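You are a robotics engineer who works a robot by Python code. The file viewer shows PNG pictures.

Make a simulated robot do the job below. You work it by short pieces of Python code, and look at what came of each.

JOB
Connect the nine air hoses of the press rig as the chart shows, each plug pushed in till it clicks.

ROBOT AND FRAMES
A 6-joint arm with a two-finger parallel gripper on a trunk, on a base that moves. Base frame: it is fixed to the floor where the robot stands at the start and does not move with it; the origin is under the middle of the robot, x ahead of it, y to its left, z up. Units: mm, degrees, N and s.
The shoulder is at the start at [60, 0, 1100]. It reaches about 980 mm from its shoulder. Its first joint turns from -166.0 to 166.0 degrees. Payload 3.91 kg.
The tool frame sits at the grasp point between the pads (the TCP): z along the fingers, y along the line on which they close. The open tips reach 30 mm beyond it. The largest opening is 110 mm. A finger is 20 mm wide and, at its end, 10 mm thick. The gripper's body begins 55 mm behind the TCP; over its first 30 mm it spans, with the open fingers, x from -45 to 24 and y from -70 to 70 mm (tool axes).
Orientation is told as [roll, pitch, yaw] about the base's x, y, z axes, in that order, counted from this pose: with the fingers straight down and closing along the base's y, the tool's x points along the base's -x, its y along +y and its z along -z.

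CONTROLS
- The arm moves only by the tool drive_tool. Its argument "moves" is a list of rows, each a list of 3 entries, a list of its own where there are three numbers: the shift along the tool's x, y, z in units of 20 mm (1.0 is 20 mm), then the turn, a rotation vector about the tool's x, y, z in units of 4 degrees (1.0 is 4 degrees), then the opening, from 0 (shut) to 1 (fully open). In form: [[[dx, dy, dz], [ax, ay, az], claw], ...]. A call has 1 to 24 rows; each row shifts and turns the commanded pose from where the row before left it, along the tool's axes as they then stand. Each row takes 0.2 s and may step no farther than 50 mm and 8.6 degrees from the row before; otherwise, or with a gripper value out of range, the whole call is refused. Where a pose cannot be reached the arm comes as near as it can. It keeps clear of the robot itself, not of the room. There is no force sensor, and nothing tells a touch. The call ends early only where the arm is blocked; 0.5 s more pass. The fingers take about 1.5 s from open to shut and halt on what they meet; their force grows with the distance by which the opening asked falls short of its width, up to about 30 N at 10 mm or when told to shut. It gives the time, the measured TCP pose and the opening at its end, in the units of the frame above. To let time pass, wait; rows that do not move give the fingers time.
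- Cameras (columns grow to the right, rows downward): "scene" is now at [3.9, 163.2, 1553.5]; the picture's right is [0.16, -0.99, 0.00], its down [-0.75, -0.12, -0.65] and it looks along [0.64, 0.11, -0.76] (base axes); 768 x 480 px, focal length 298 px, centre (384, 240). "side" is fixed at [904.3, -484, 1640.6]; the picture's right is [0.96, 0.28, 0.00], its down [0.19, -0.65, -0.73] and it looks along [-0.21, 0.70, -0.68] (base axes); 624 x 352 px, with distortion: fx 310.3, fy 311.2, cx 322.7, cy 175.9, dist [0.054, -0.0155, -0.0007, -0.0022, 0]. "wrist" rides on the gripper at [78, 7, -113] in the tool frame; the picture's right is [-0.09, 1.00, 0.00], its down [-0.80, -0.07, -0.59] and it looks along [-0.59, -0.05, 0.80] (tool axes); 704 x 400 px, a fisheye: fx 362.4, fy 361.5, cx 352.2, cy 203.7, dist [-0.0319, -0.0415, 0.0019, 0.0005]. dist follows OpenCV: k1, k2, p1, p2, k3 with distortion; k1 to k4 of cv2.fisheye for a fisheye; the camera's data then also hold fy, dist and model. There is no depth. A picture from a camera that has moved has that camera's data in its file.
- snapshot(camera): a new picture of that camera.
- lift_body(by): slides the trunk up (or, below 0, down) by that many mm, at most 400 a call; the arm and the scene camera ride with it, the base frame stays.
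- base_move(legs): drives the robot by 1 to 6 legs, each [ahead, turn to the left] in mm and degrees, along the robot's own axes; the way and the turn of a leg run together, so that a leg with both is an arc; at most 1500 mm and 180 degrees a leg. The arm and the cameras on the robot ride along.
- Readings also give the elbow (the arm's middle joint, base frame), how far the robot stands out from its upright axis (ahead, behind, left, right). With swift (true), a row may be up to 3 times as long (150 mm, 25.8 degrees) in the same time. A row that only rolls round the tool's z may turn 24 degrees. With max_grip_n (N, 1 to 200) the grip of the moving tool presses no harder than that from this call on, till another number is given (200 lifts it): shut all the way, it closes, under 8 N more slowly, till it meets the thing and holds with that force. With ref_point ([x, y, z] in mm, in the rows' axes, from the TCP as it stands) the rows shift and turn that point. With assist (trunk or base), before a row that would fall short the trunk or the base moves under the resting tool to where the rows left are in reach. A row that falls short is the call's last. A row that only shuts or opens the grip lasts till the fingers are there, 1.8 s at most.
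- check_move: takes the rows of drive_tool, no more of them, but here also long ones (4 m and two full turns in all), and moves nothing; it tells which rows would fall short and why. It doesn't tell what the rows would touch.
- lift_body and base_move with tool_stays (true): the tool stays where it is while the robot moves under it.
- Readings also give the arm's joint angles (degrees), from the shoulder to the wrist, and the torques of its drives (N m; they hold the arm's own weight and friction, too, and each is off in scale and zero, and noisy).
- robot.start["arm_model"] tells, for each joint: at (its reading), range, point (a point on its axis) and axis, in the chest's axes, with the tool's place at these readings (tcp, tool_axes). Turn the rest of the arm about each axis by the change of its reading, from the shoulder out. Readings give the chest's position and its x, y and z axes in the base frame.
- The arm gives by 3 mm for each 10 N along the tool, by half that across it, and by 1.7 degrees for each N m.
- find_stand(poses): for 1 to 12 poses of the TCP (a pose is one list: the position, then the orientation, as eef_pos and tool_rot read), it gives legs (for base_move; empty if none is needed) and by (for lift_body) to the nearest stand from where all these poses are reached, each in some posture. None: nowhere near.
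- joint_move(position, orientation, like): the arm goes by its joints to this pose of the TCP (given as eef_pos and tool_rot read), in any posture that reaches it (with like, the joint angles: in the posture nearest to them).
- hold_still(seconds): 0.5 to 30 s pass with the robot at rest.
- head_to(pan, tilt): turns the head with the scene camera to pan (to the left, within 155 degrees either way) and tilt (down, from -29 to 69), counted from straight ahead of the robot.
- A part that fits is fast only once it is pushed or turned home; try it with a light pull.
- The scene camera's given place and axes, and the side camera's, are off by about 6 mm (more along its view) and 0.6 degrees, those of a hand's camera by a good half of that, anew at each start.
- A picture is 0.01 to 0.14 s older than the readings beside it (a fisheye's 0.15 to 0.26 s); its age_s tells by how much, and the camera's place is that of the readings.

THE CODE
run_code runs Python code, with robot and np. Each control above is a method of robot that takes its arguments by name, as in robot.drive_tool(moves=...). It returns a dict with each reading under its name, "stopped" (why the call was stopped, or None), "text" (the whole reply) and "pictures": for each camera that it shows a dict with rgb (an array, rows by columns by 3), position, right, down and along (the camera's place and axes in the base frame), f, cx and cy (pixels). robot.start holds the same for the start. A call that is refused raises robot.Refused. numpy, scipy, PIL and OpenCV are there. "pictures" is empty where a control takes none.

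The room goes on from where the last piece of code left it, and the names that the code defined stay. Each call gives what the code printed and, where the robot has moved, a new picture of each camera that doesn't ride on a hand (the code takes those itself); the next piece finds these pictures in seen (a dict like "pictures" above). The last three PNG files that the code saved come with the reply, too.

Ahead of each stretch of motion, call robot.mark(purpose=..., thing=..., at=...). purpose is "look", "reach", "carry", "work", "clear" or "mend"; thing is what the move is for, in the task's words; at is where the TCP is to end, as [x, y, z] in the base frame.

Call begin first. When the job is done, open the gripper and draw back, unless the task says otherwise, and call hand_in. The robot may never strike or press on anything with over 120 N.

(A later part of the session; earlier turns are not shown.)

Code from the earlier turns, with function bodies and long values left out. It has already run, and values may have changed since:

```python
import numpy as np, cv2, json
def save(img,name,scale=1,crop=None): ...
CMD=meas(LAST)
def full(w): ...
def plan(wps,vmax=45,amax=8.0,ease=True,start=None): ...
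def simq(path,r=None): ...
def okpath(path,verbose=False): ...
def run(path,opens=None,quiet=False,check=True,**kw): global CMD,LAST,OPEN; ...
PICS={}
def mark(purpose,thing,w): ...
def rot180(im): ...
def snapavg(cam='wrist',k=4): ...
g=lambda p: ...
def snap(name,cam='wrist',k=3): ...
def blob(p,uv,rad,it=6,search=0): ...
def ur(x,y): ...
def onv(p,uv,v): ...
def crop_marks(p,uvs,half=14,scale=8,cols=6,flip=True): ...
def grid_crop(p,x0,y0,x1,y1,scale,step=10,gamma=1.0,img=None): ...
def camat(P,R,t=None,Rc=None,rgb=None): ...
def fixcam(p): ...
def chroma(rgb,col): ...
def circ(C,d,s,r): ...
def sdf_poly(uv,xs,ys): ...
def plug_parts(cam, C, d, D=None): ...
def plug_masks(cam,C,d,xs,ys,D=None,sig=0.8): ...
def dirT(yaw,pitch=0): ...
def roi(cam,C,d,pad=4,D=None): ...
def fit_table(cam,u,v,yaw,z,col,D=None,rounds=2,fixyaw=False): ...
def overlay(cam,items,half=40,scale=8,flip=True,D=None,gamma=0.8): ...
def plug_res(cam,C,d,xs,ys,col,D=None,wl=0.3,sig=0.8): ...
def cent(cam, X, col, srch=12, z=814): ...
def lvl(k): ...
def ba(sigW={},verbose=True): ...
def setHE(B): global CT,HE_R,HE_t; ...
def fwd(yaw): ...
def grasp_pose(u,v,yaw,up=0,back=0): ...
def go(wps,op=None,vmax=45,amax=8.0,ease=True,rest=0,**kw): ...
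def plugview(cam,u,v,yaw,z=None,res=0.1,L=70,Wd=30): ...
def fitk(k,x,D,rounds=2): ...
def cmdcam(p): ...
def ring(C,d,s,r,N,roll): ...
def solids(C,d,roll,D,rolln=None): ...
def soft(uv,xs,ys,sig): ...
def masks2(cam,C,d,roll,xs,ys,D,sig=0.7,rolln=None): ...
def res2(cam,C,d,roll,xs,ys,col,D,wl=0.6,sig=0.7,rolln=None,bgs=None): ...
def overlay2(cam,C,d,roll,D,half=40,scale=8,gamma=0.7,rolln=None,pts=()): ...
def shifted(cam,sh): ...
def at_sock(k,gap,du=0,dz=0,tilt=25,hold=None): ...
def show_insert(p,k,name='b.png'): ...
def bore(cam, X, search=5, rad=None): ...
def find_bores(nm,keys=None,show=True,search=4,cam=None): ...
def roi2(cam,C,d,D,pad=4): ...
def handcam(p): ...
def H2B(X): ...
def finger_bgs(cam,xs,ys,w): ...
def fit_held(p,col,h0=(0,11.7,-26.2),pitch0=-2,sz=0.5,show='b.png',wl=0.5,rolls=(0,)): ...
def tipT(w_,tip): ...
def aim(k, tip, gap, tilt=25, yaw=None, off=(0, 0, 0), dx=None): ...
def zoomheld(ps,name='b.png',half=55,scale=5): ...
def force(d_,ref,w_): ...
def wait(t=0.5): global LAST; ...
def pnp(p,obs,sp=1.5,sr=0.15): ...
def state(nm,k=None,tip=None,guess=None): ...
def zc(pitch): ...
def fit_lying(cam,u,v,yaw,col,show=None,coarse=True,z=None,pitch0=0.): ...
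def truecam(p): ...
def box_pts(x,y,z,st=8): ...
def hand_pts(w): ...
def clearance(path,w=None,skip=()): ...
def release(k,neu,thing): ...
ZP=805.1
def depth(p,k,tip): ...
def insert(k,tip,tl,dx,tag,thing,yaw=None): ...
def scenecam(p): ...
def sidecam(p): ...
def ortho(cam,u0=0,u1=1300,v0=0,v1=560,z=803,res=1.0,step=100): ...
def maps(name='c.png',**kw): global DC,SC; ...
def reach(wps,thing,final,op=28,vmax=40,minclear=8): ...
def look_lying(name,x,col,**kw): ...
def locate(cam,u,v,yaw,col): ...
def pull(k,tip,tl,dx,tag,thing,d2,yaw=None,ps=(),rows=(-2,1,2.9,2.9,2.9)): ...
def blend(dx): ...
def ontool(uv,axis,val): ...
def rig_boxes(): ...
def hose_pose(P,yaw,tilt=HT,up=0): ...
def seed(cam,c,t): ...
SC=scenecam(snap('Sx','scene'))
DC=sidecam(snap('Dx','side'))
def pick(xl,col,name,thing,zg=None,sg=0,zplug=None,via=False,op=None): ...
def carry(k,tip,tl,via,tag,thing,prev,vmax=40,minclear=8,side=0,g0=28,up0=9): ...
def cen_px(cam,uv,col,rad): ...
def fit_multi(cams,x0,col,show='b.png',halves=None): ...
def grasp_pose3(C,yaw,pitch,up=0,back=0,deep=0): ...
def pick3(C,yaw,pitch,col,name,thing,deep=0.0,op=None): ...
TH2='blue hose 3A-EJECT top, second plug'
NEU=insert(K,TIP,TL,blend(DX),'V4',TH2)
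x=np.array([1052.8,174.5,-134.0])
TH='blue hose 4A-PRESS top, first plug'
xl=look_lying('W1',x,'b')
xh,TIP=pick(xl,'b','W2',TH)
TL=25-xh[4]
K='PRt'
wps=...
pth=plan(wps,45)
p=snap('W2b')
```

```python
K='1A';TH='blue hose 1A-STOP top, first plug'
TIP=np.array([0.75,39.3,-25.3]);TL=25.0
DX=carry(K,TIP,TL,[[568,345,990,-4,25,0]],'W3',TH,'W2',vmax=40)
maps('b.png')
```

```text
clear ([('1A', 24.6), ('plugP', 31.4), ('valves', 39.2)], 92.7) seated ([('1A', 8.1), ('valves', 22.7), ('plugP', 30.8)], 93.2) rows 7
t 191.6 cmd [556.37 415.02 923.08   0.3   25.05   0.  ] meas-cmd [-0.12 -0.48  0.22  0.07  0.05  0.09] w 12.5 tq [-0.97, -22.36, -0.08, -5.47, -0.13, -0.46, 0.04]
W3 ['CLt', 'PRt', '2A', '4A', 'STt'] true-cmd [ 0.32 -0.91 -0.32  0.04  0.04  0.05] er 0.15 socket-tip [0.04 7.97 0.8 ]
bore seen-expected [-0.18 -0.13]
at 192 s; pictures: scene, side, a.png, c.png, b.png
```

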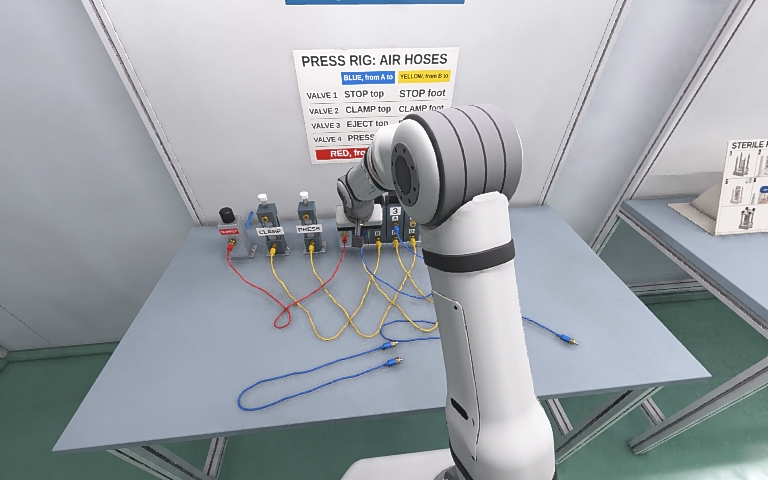

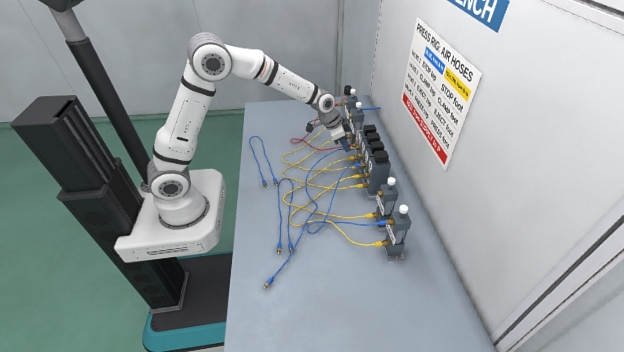

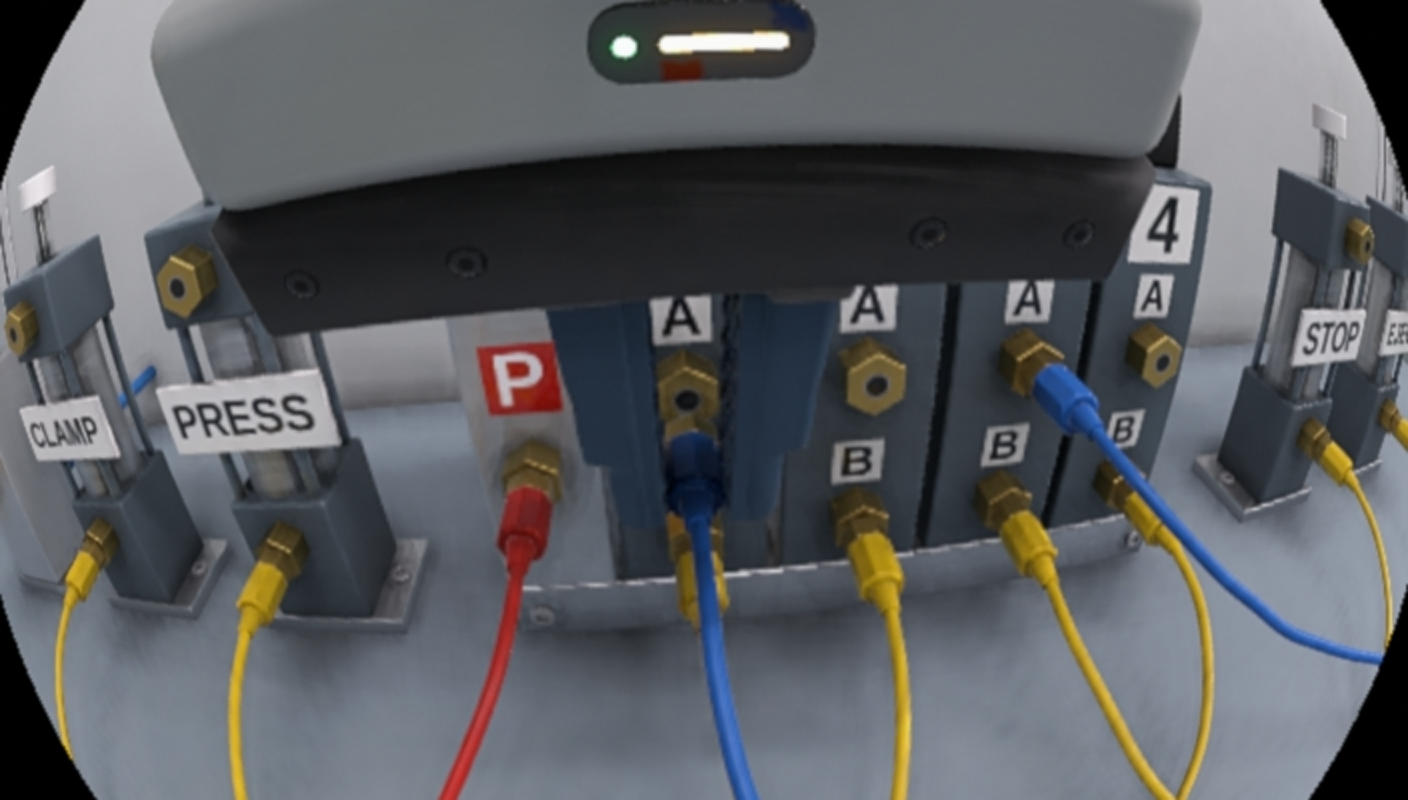

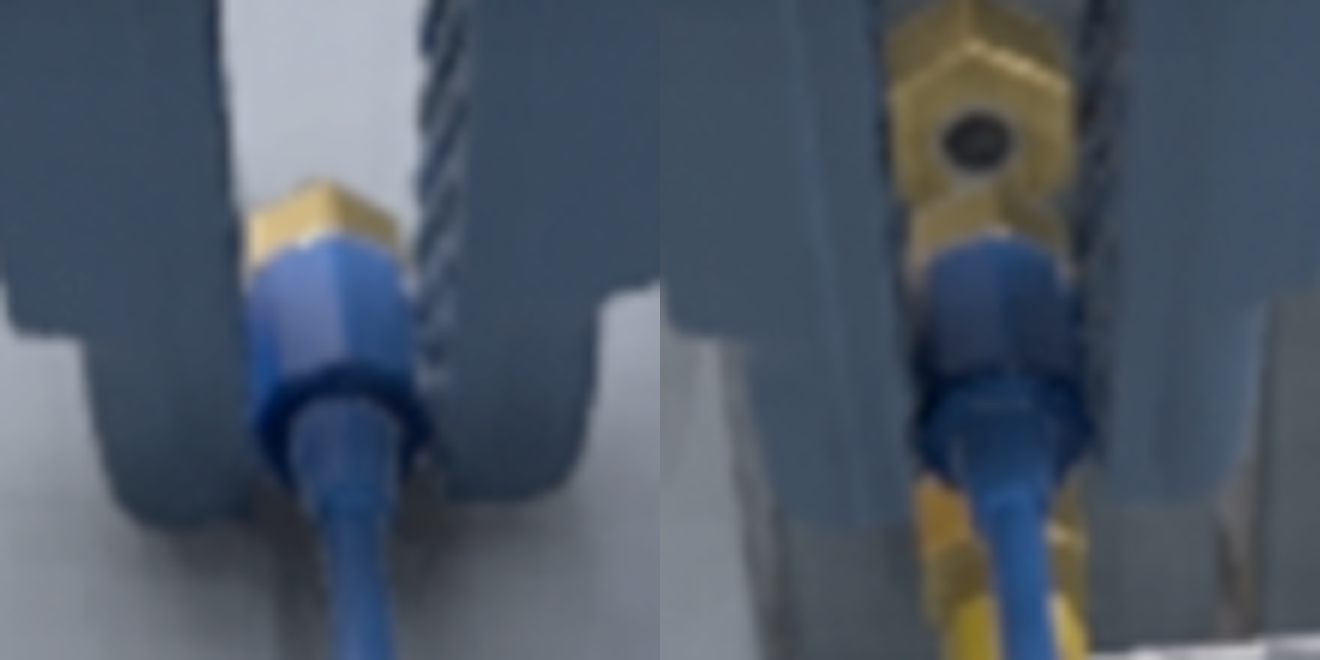

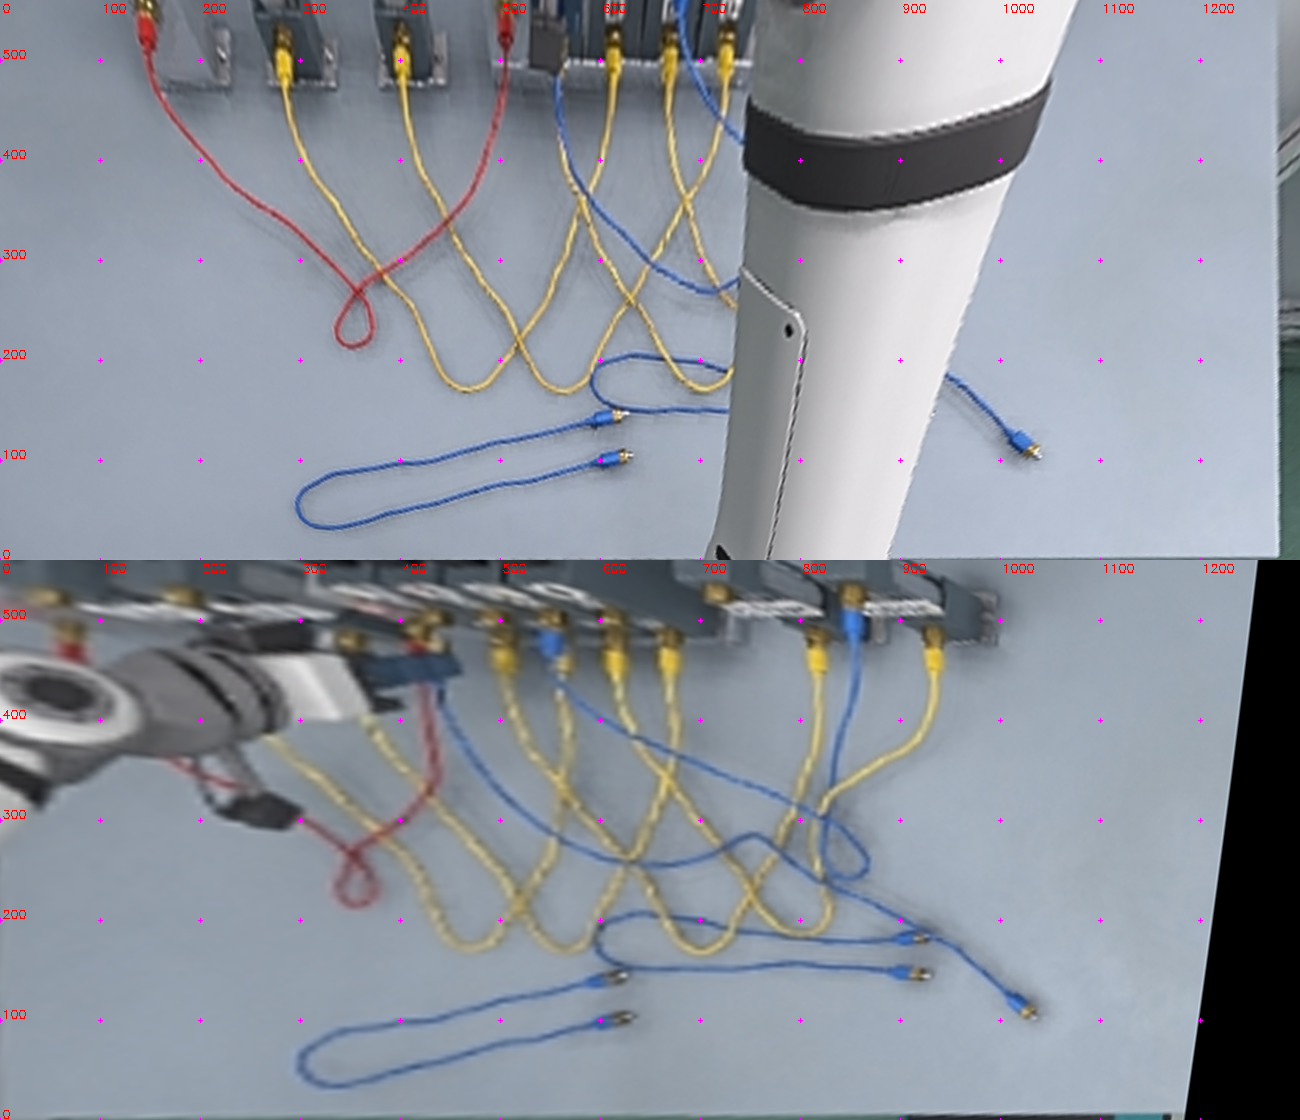

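```python
NEU=insert(K,TIP,TL,blend(DX),'W4',TH);print(NEU)
```

```text
W4a ['PRt', '2A', '4A', 'STt'] true-cmd [ 1.13 -6.44  1.57  0.26 -0.26  0.07] er 0.15 socket-tip [-0.55 -1.58 -1.05]
t 193.8 cmd [556.25 439.65 923.27   0.29  25.03  -0.01] meas-cmd [ 2.1  -8.28  1.73  0.24 -1.13  0.01] w 12.4 tq [3.38, -23.9, 0.06, -12.47, -0.82, -3.8, -0.02]
W4b ['PRt', '2A', '4A', 'STt'] true-cmd [ 1.09 -9.03  1.84  0.13 -1.03 -0.01] er 0.06 socket-tip [-0.58 -8.04 -0.8 ]
t 194.9 cmd [556.89 427.16 923.88   0.3   25.05   0.  ] meas-cmd [ 1.4   3.57  1.22 -0.09  0.25  0.18] w 12.4 tq [-2.1, -22.7, -0.11, -4.38, 0.16, 0.47, 0.03]
W4c ['PRt', '2A', '4A', 'STt'] true-cmd [ 0.32  2.83  0.34 -0.05  0.35  0.06] er 0.09 socket-tip [-0.53 -8.05 -0.87]
depth home 8.04, under pull 8.05
[556.88 430.06 923.88   0.3   25.05   0.  ]
at 195 s; pictures: scene, side, b.png
```

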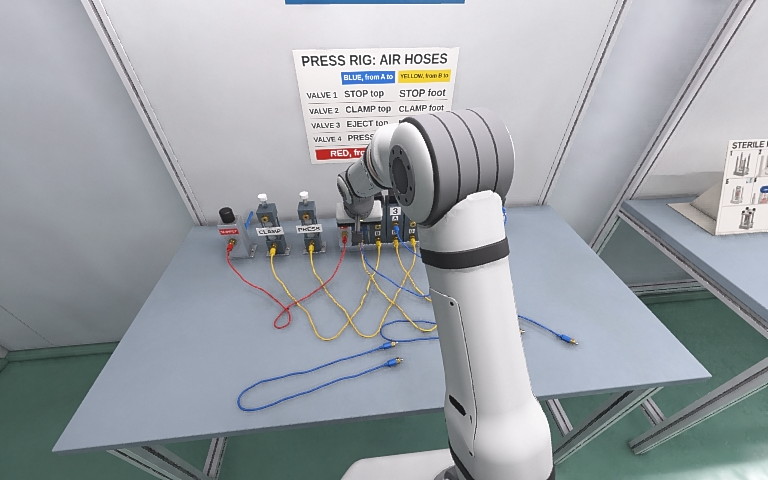

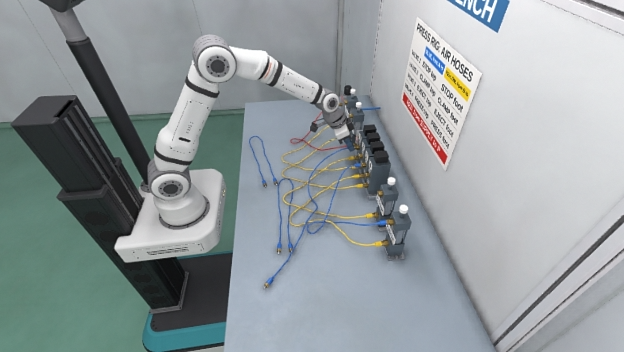

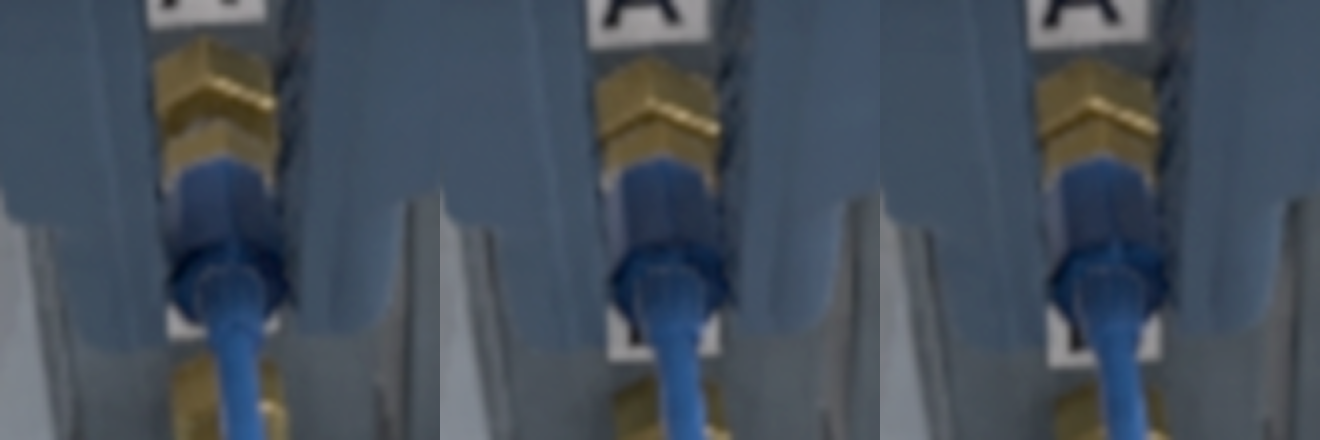

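```python
maps(u0=800,u1=1200,v0=40,v1=300,res=0.5)
x=locate(SC,1021,114,-128,'b');x2=locate(DC,1020,113,-128,'b')
xa=fit_table(SC,*x,ZP,'b')[0];xb_=fit_table(DC,*x2,ZP,'b')[0];print(xa,xb_)
x=0.5*(xa+xb_);TH2='blue hose 1A-STOP top, second plug'
wps=[NEU+[0,-18,30,0,0,0],[650,360,1000,-24,25,0],[820,255,990,-68,25,0],[960,165,925,-107,25,0],grasp_pose(*x,up=28,back=8)]
pth=plan(wps,45,start=NEU);print(clearance(pth[1:],28),okpath(pth,True))
assert np.abs(xa-xb_)[:2].max()<6 and abs(xa[2]-xb_[2])<12
release(K,NEU,TH)
reach(wps,TH2,grasp_pose(*x),vmax=45)
xl=look_lying('X1',x,'b')
```

```text
located [1016.3  118.7 -128. ]
located [1016.64  119.66 -128.  ]
[1018.77  118.44 -129.15] [1018.52  117.24 -131.29]
rows 20 qmin [-15.93   4.93  99.86 -35.84  31.47  25.2 ] qmax [ 33.1   25.03 123.68 -12.73  48.14 124.66] dq [4.29 5.18 2.68 3.19 3.02 7.84] err 0.0
([('valves', 56.0), ('1A', 58.7), ('2A', 60.8)], 28.6) True
clear ([('plug1A', 43.0), ('valves', 56.0), ('1A', 58.7)], 28.6) rows 20
t 200.5 cmd [1003.68  130.5   859.   -130.22   25.      0.  ] meas-cmd [ 0.88  1.81  2.4   0.33 -0.1   0.18] w 28.5 tq [-0.61, -17.44, 0.01, -3.78, -0.21, 0.15, 0.01]
X1 [] true-cmd [ 0.88  1.81  2.4   0.33 -0.1   0.18] er 9.00 
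lying [1018.01  115.74 -130.59    1.26   24.9    39.15] rms 11.0
at 201 s; pictures: scene, side, c.png, b.png, a.png
```

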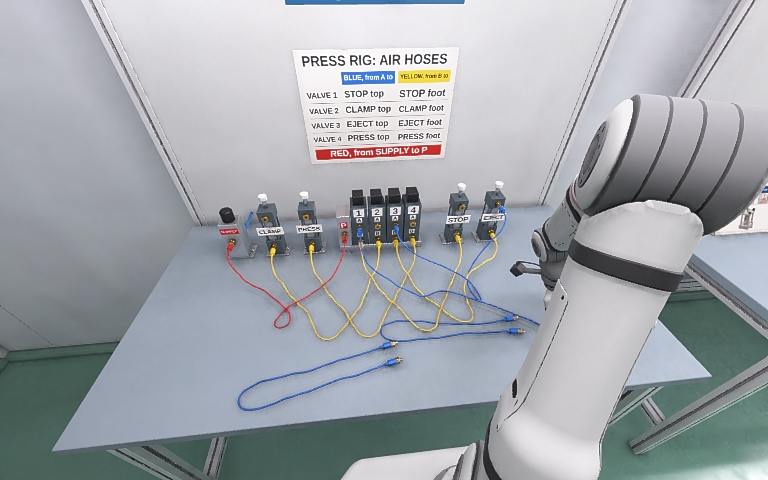

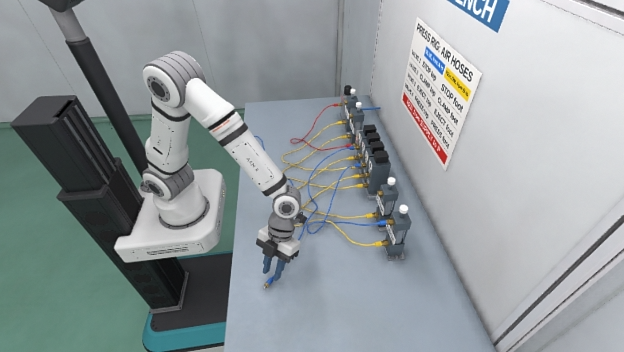

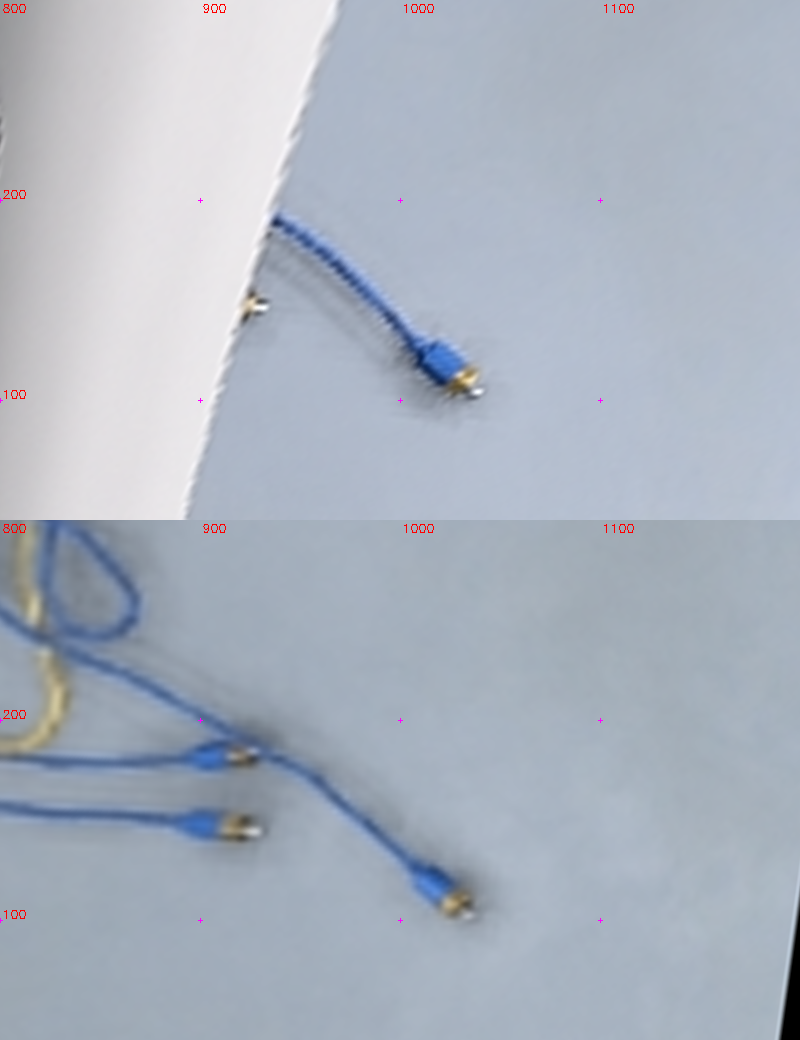

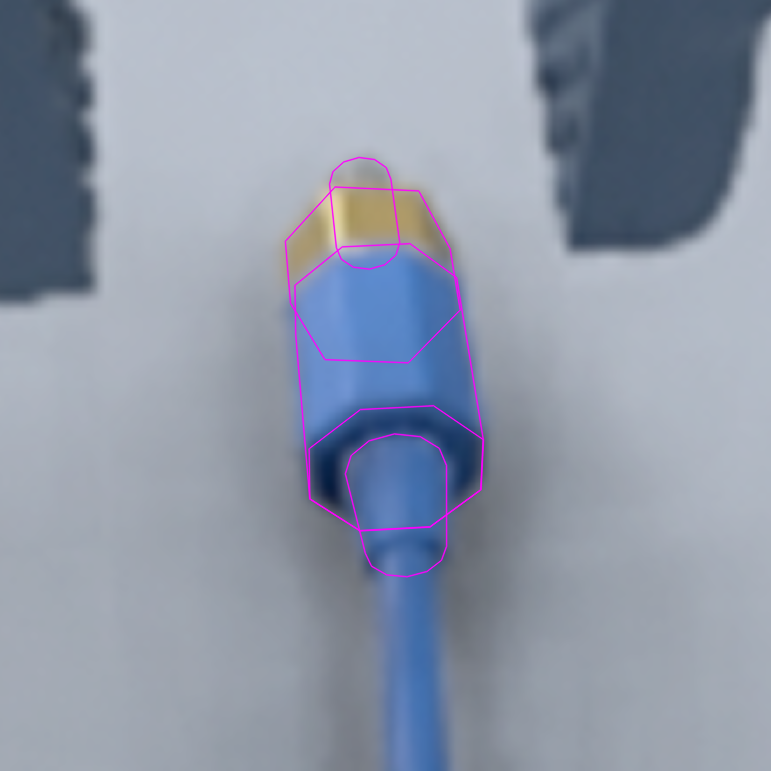

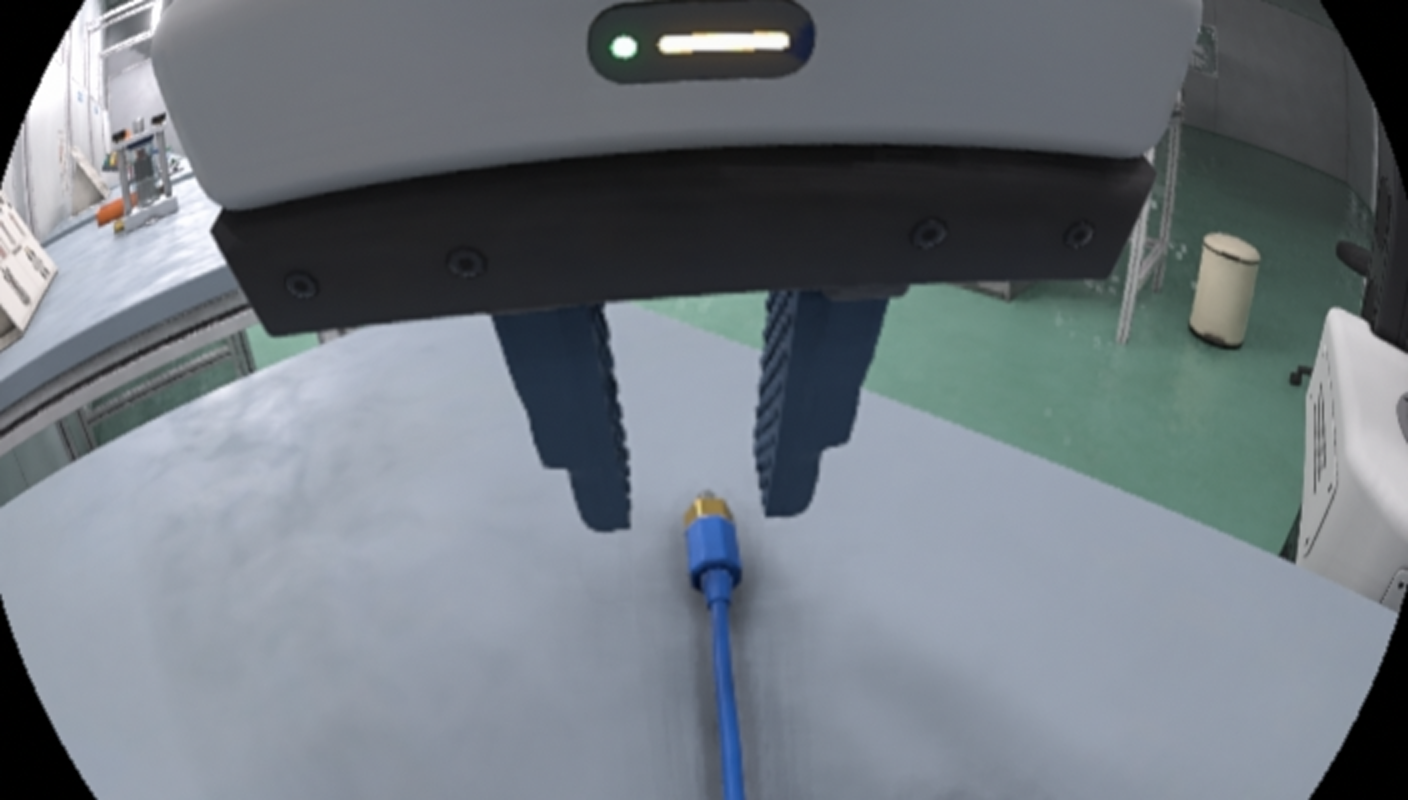

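```python
xh,TIP=pick(xl,'b','X2',TH2);TL=25-xh[4];print(TIP,TL);K='STt'
fit_held(PICS['X2'],'b',h0=(0.2,13,-26),pitch0=0,sz=20,rolls=(0,25),show=None)
via=[CMD+[-8,6,50,8,0,0],[965,190,975,-88,25,0],[900,290,1010,-42,25,0],[862,365,998,-9,25,0]]
pth=plan(via+[aim(K,TIP,28,TL,off=(0,0,9)),aim(K,TIP,7,TL)],42);print(clearance(pth),okpath(pth,True))
```

```text
clear ([('plugEJt', 182.8), ('plugSTf', 189.5), ('plugEJf', 191.1)], 0.6)
t 202.6 cmd [1008.85  123.18  831.   -130.59   25.      0.  ] meas-cmd [ 0.43  2.06  1.   -0.04  0.    0.09] w 11.9 tq [-0.65, -18.09, 0.09, -3.35, -0.21, 0.14, 0.03]
X2 [] true-cmd [ 0.43  2.06  1.   -0.04  0.    0.09] er 9.00 
held: C [  0.15  13.62 -26.57] yaw,pitch [0.09 1.85] roll [18.66 39.08] tip [  0.11  39.1  -25.74] rms 9.4
range shifts -0.1 -1.4 tip [  0.75  38.55 -25.55]
[  0.75  38.55 -25.55] 23.146781334190866
held: C [  0.51  22.9  -32.86] yaw,pitch [0.49 7.62] roll [18.83 41.53] tip [  0.29  48.18 -29.48] rms 9.4
rows 19 qmin [ 16.25   5.42  96.07 -37.77  34.69 -23.7 ] qmax [ 33.69  23.43 123.7   10.47  46.81 124.2 ] dq [ 1.65  5.35  3.97  5.71  2.64 11.7 ] err 0.0
([('STt', 23.7), ('ST', 37.7), ('STlab', 53.7)], 19.2) True
at 203 s; pictures: scene, side, b.png
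```

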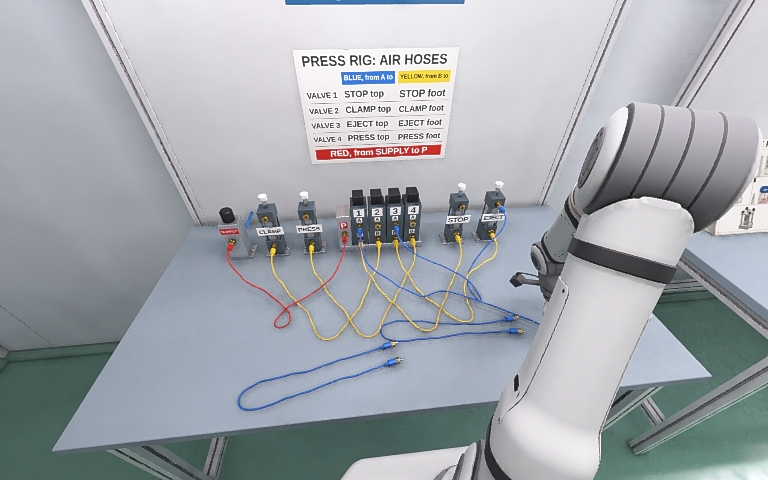

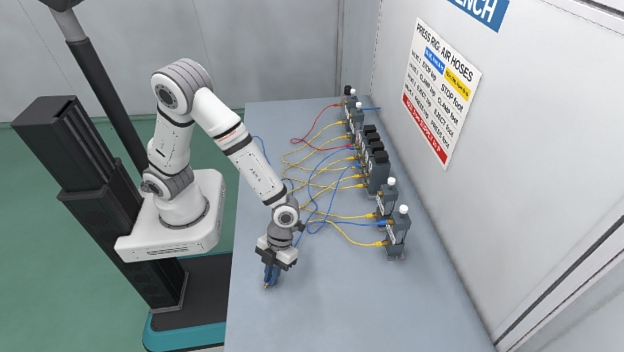

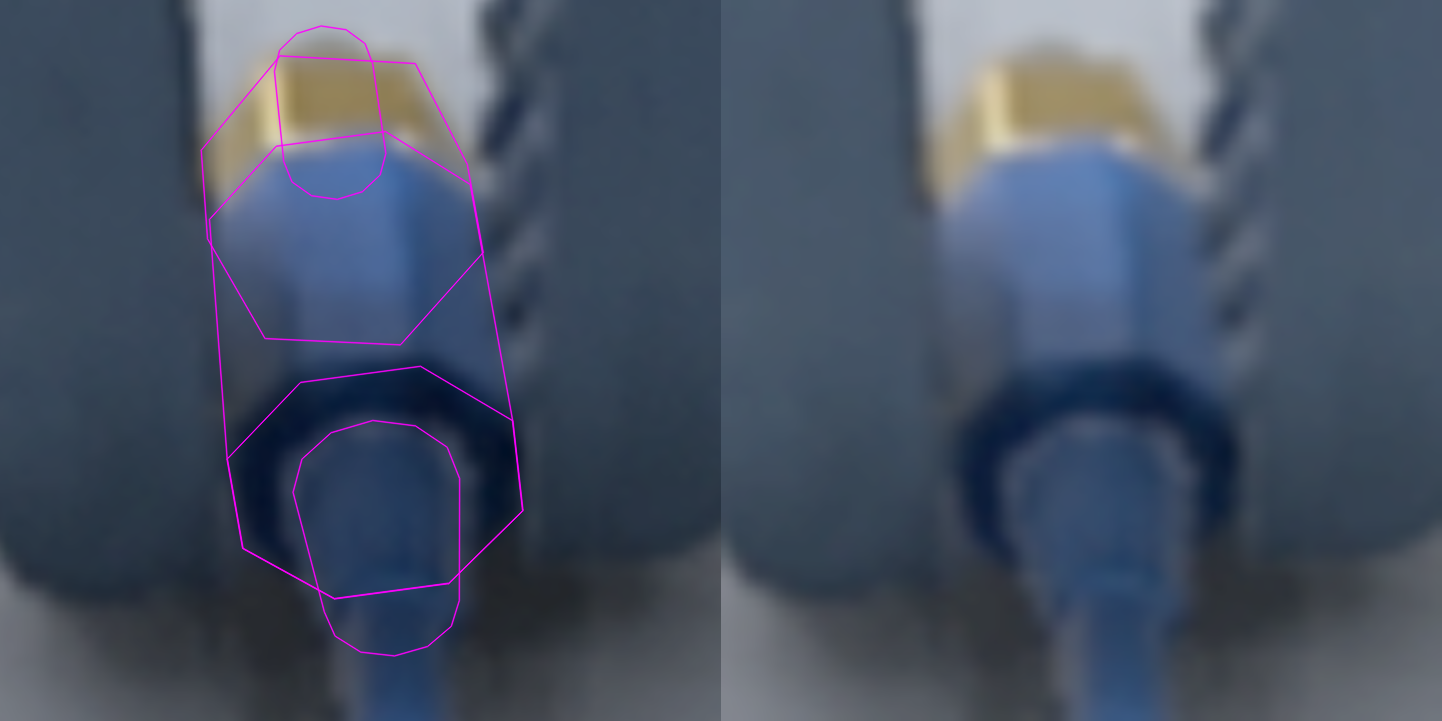

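```python
TIP=np.array([0.75,38.8,-26.2]);TL=24.3
DX=carry(K,TIP,TL,via,'X3',TH2,'X2',vmax=42)
maps('b.png')
```

```text
clear ([('STt', 24.1), ('ST', 38.0), ('STlab', 53.8)], 57.9) seated ([('STt', 7.6), ('ST', 21.6), ('STlab', 44.6)], 143.3) rows 19
t 206.9 cmd [850.9  417.24 973.25   0.3   24.35   0.  ] meas-cmd [ 1.13 -0.17  0.35  0.15  0.05 -0.18] w 11.9 tq [-0.69, -21.7, 0.08, -5.66, 0.11, -0.45, 0.0]
X3 ['2A', '4A'] true-cmd [ 1.02 -0.35  0.65  0.19  0.05 -0.16] er 0.01 socket-tip [-0.66  7.4  -0.17]
bore seen-expected [-0.46  0.94]
at 207 s; pictures: scene, side, a.png, c.png, b.png
```

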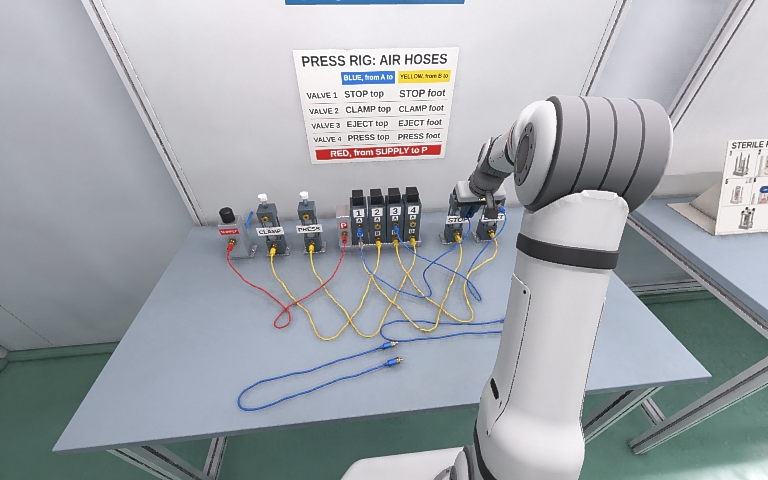

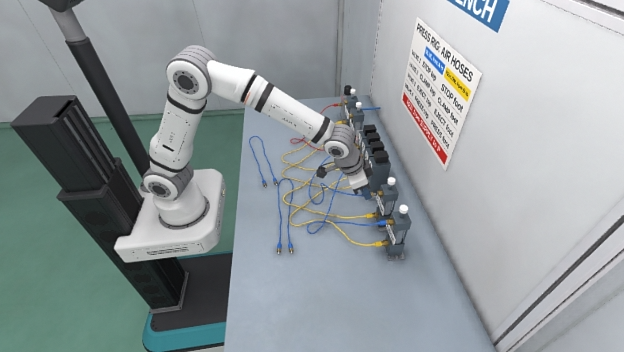

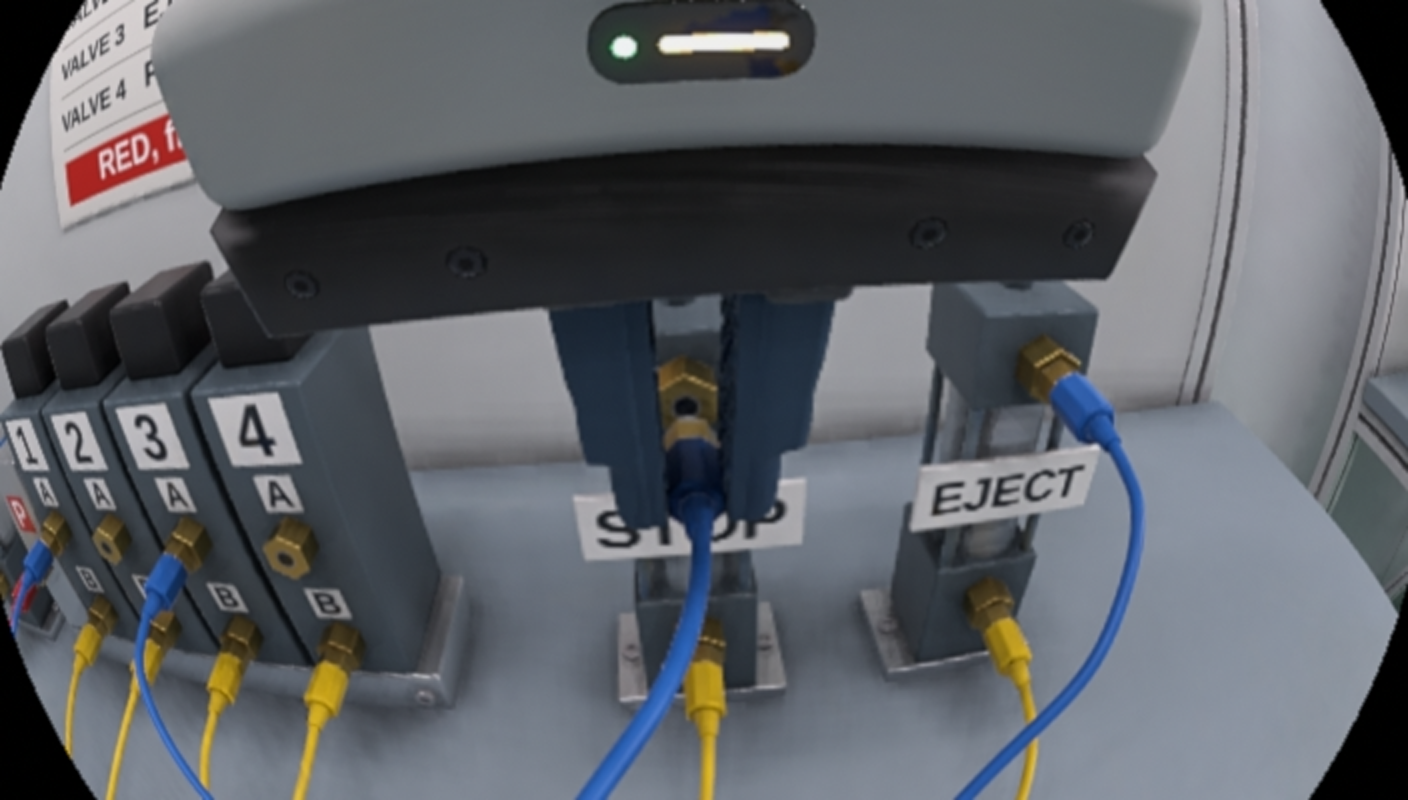

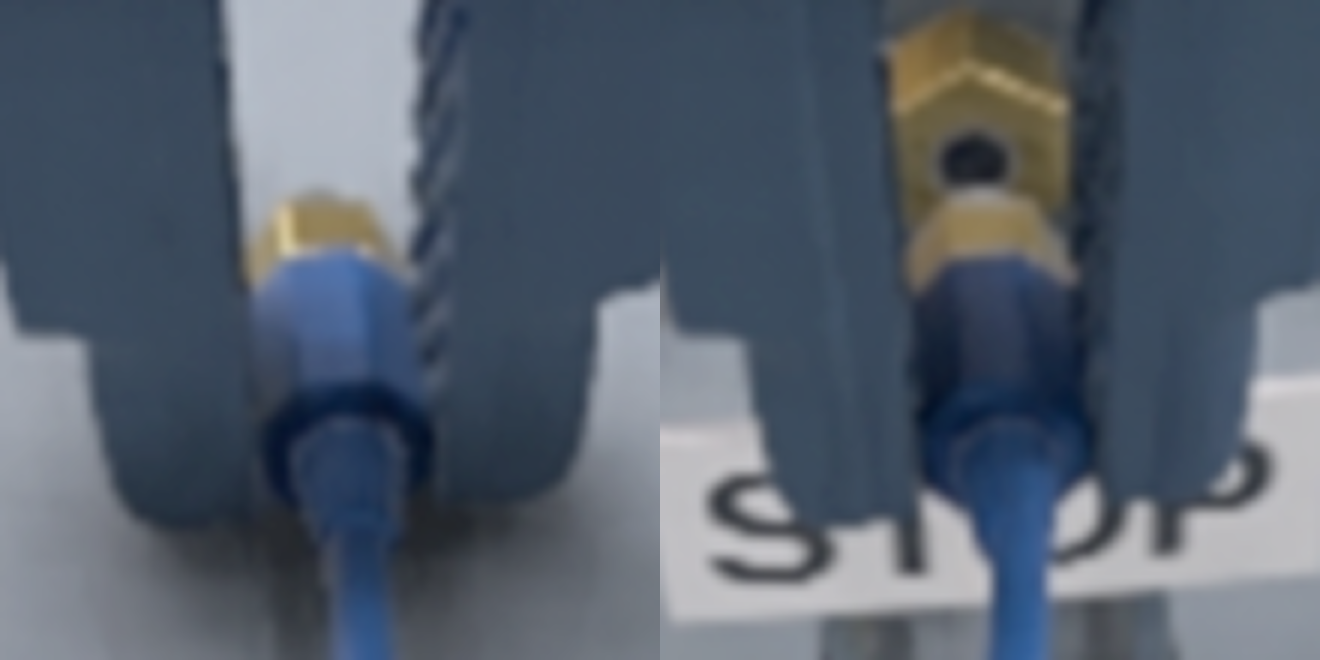

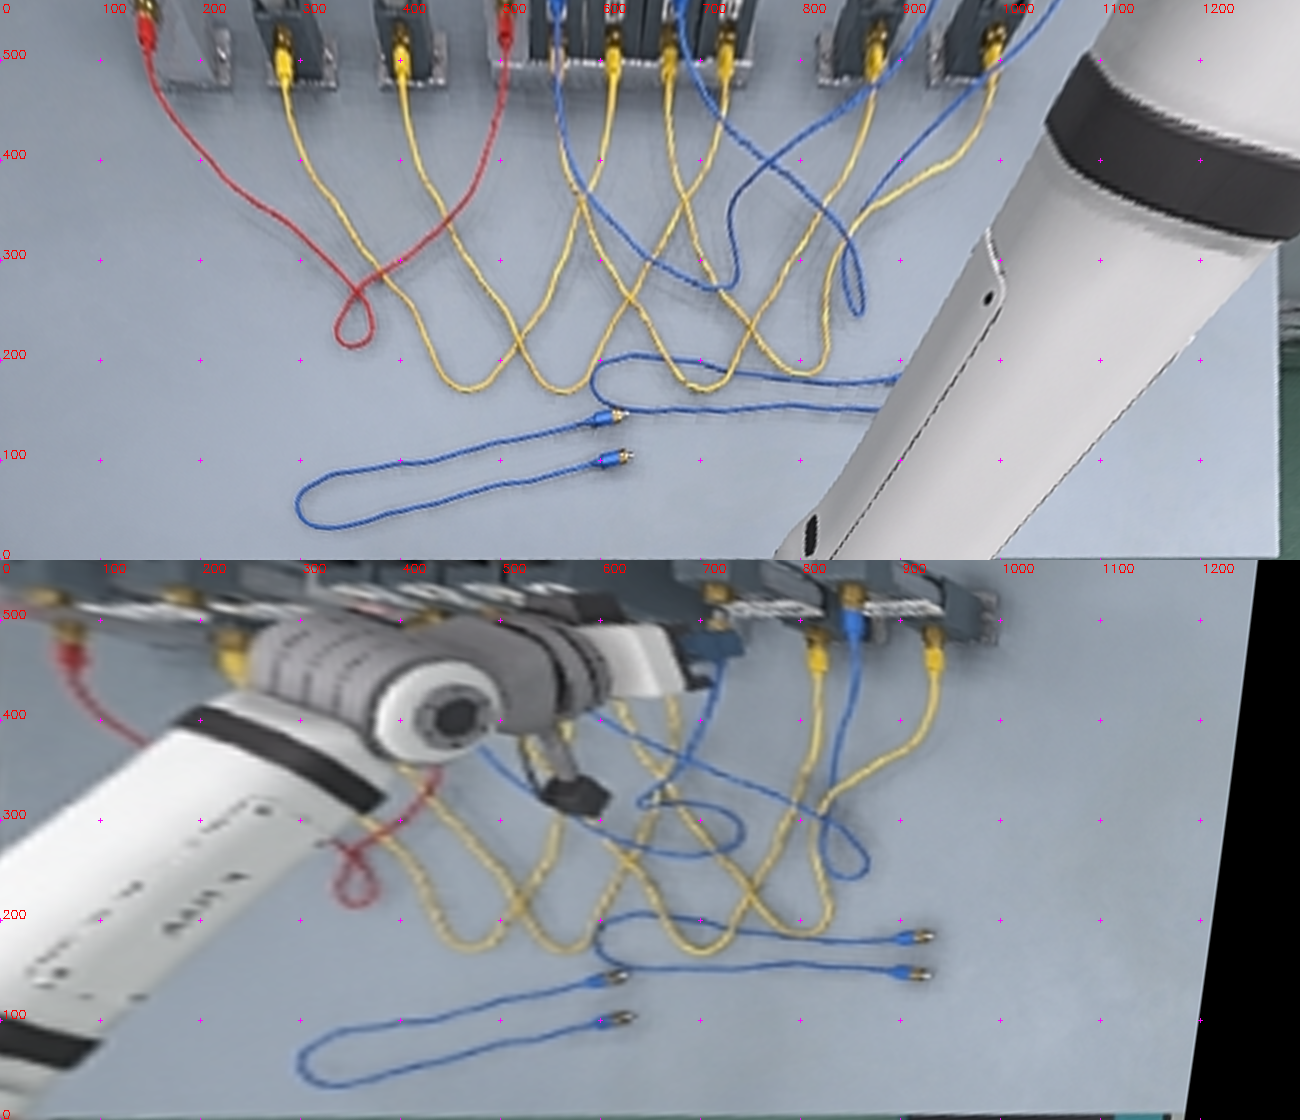

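```python
NEU=insert(K,TIP,TL,blend(DX),'X4',TH2);print(NEU)
```

```text
X4a ['2A', '4A'] true-cmd [ 0.32 -3.16  0.31 -0.17 -0.35 -0.03] er 0.03 socket-tip [ 0.08 -4.69  0.48]
t 209.4 cmd [850.63 441.74 973.23   0.26  24.33   0.04] meas-cmd [ 1.91 -7.99  0.57 -0.15 -1.03  0.15] w 11.9 tq [-5.71, -22.62, 0.01, -11.3, 1.14, -3.41, -0.05]
X4b ['2A', '4A'] true-cmd [ 1.04 -7.66  1.13 -0.13 -1.01  0.12] er 0.02 socket-tip [-0.49 -9.27  0.1 ]
t 210.5 cmd [851.33 430.62 973.15   0.3   24.35   0.  ] meas-cmd [ 0.98  4.33  0.35 -0.09  0.75  0.18] w 11.9 tq [1.32, -21.54, -0.09, -3.63, -0.28, 1.0, -0.02]
X4c ['2A', '4A'] true-cmd [0.45 2.48 0.18 0.   0.71 0.25] er 0.02 socket-tip [-0.44 -9.1  -0.04]
depth home 9.27, under pull 9.10
[851.31 433.52 973.15   0.3   24.35   0.  ]
at 211 s; pictures: scene, side, b.png
```

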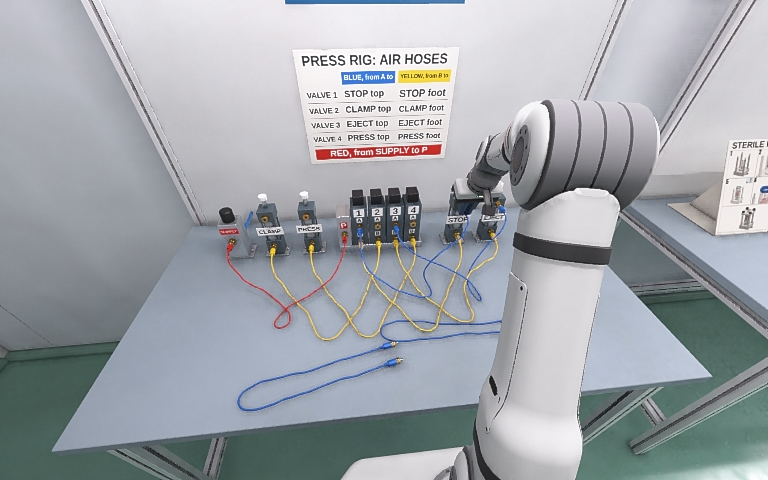

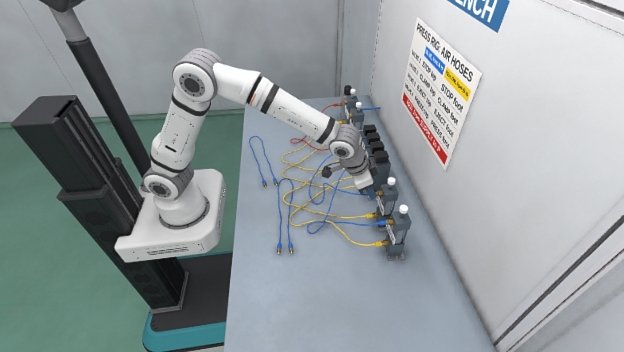

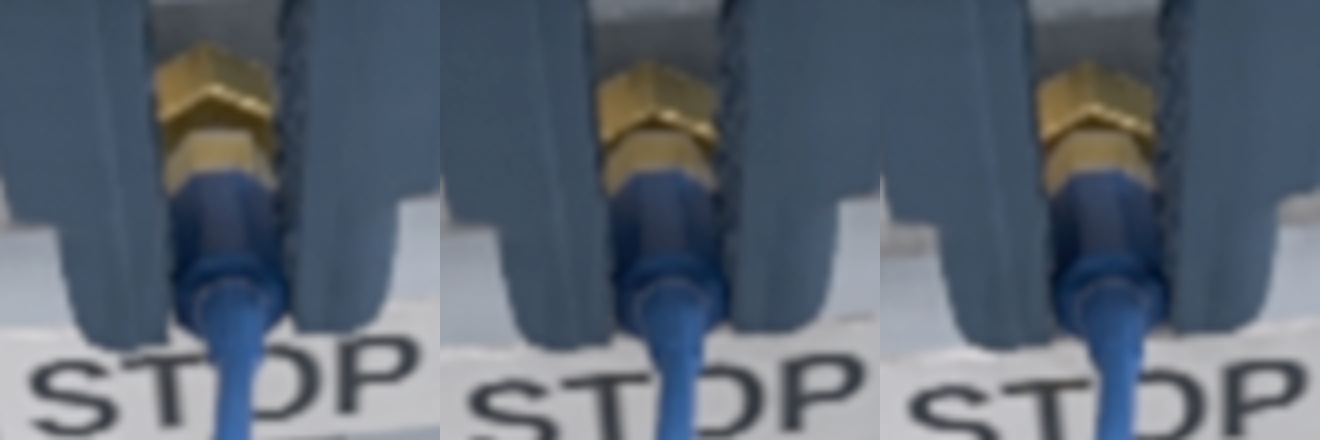

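```python
maps(u0=700,u1=1100,v0=40,v1=300,res=0.5)
x2=locate(DC,908,184,-86,'b');xb_=fit_table(DC,*x2,ZP,'b')[0];print(xb_)
xq=fit_lying(truecam(PICS['W1']),909,184,-86,'b',show='b.png');print(xq)
```

```text
located [905.39 181.32 -86.  ]
[909.87 182.15 -83.14]
lying [912.58 184.01 -78.67   3.95  -2.07   5.45] rms 10.4
[912.58 184.01 -78.67   3.95  -2.07   5.45]
at 211 s; pictures: c.png, b.png
```

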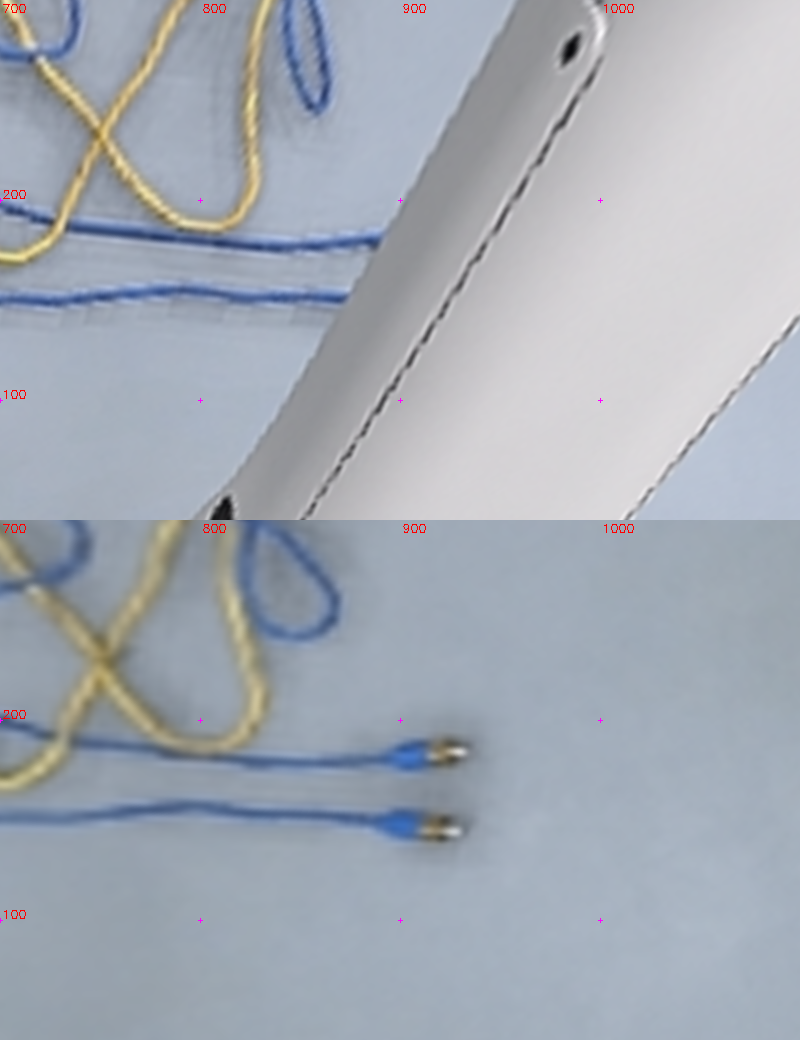

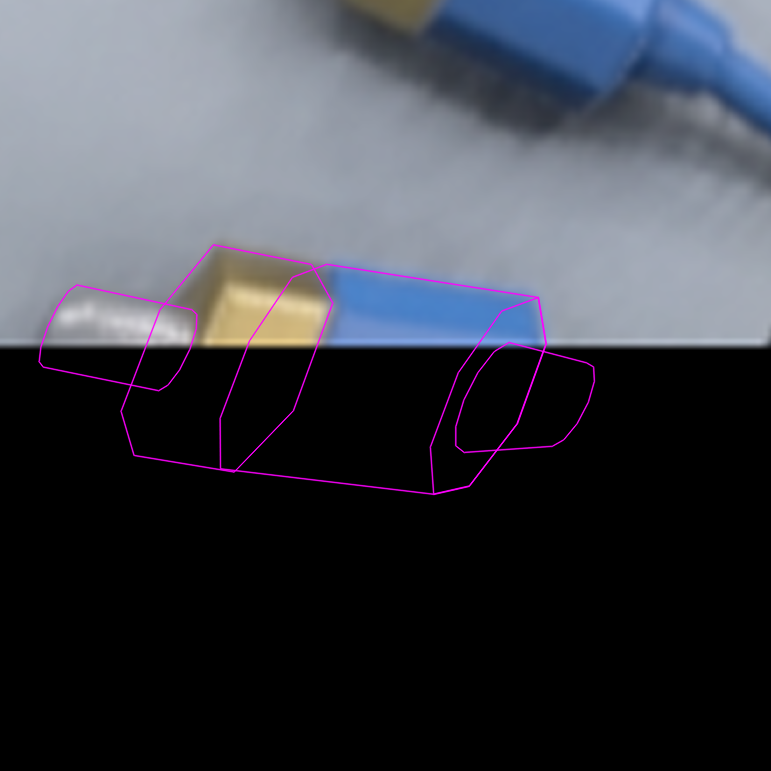

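```python
x=np.array([911,183.,-82.]);TH='blue hose 4A-PRESS top, first plug'
wps=[NEU+[0,-18,30,0,0,0],[872,355,1008,-20,25,0],[888,245,945,-58,25,0],grasp_pose(*x,up=28,back=8)]
pth=plan(wps,45,start=NEU);print(clearance(pth[1:],28),okpath(pth,True))
release(K,NEU,TH2)
reach(wps,TH,grasp_pose(*x),vmax=45)
xl=look_lying('Y1',x,'b')
```

```text
rows 13 qmin [ 16.17   7.63  94.53 -49.78  30.18 -23.13] qmax [ 17.33  22.77 134.68  10.53  39.65 108.8 ] dq [ 0.85  4.87  4.91  6.4   2.65 14.3 ] err 0.0
([('STt', 53.5), ('ST', 59.9), ('plugEJt', 78.8)], 28.6) True
clear ([('plugSTt', 31.6), ('STt', 53.5), ('ST', 59.9)], 28.6) rows 13
t 214.4 cmd [891.59 180.27 859.   -82.    25.     0.  ] meas-cmd [-0.12 -1.25 -0.6   0.05 -0.1   0.27] w 28.0 tq [-0.87, -14.11, 0.14, -3.82, -0.09, 0.18, -0.08]
Y1 [] true-cmd [-0.12 -1.25 -0.6   0.05 -0.1   0.27] er 9.00 
lying [910.15 181.44 -83.89   0.17  12.97  19.85] rms 9.9
at 214 s; pictures: scene, side, b.png, a.png
```

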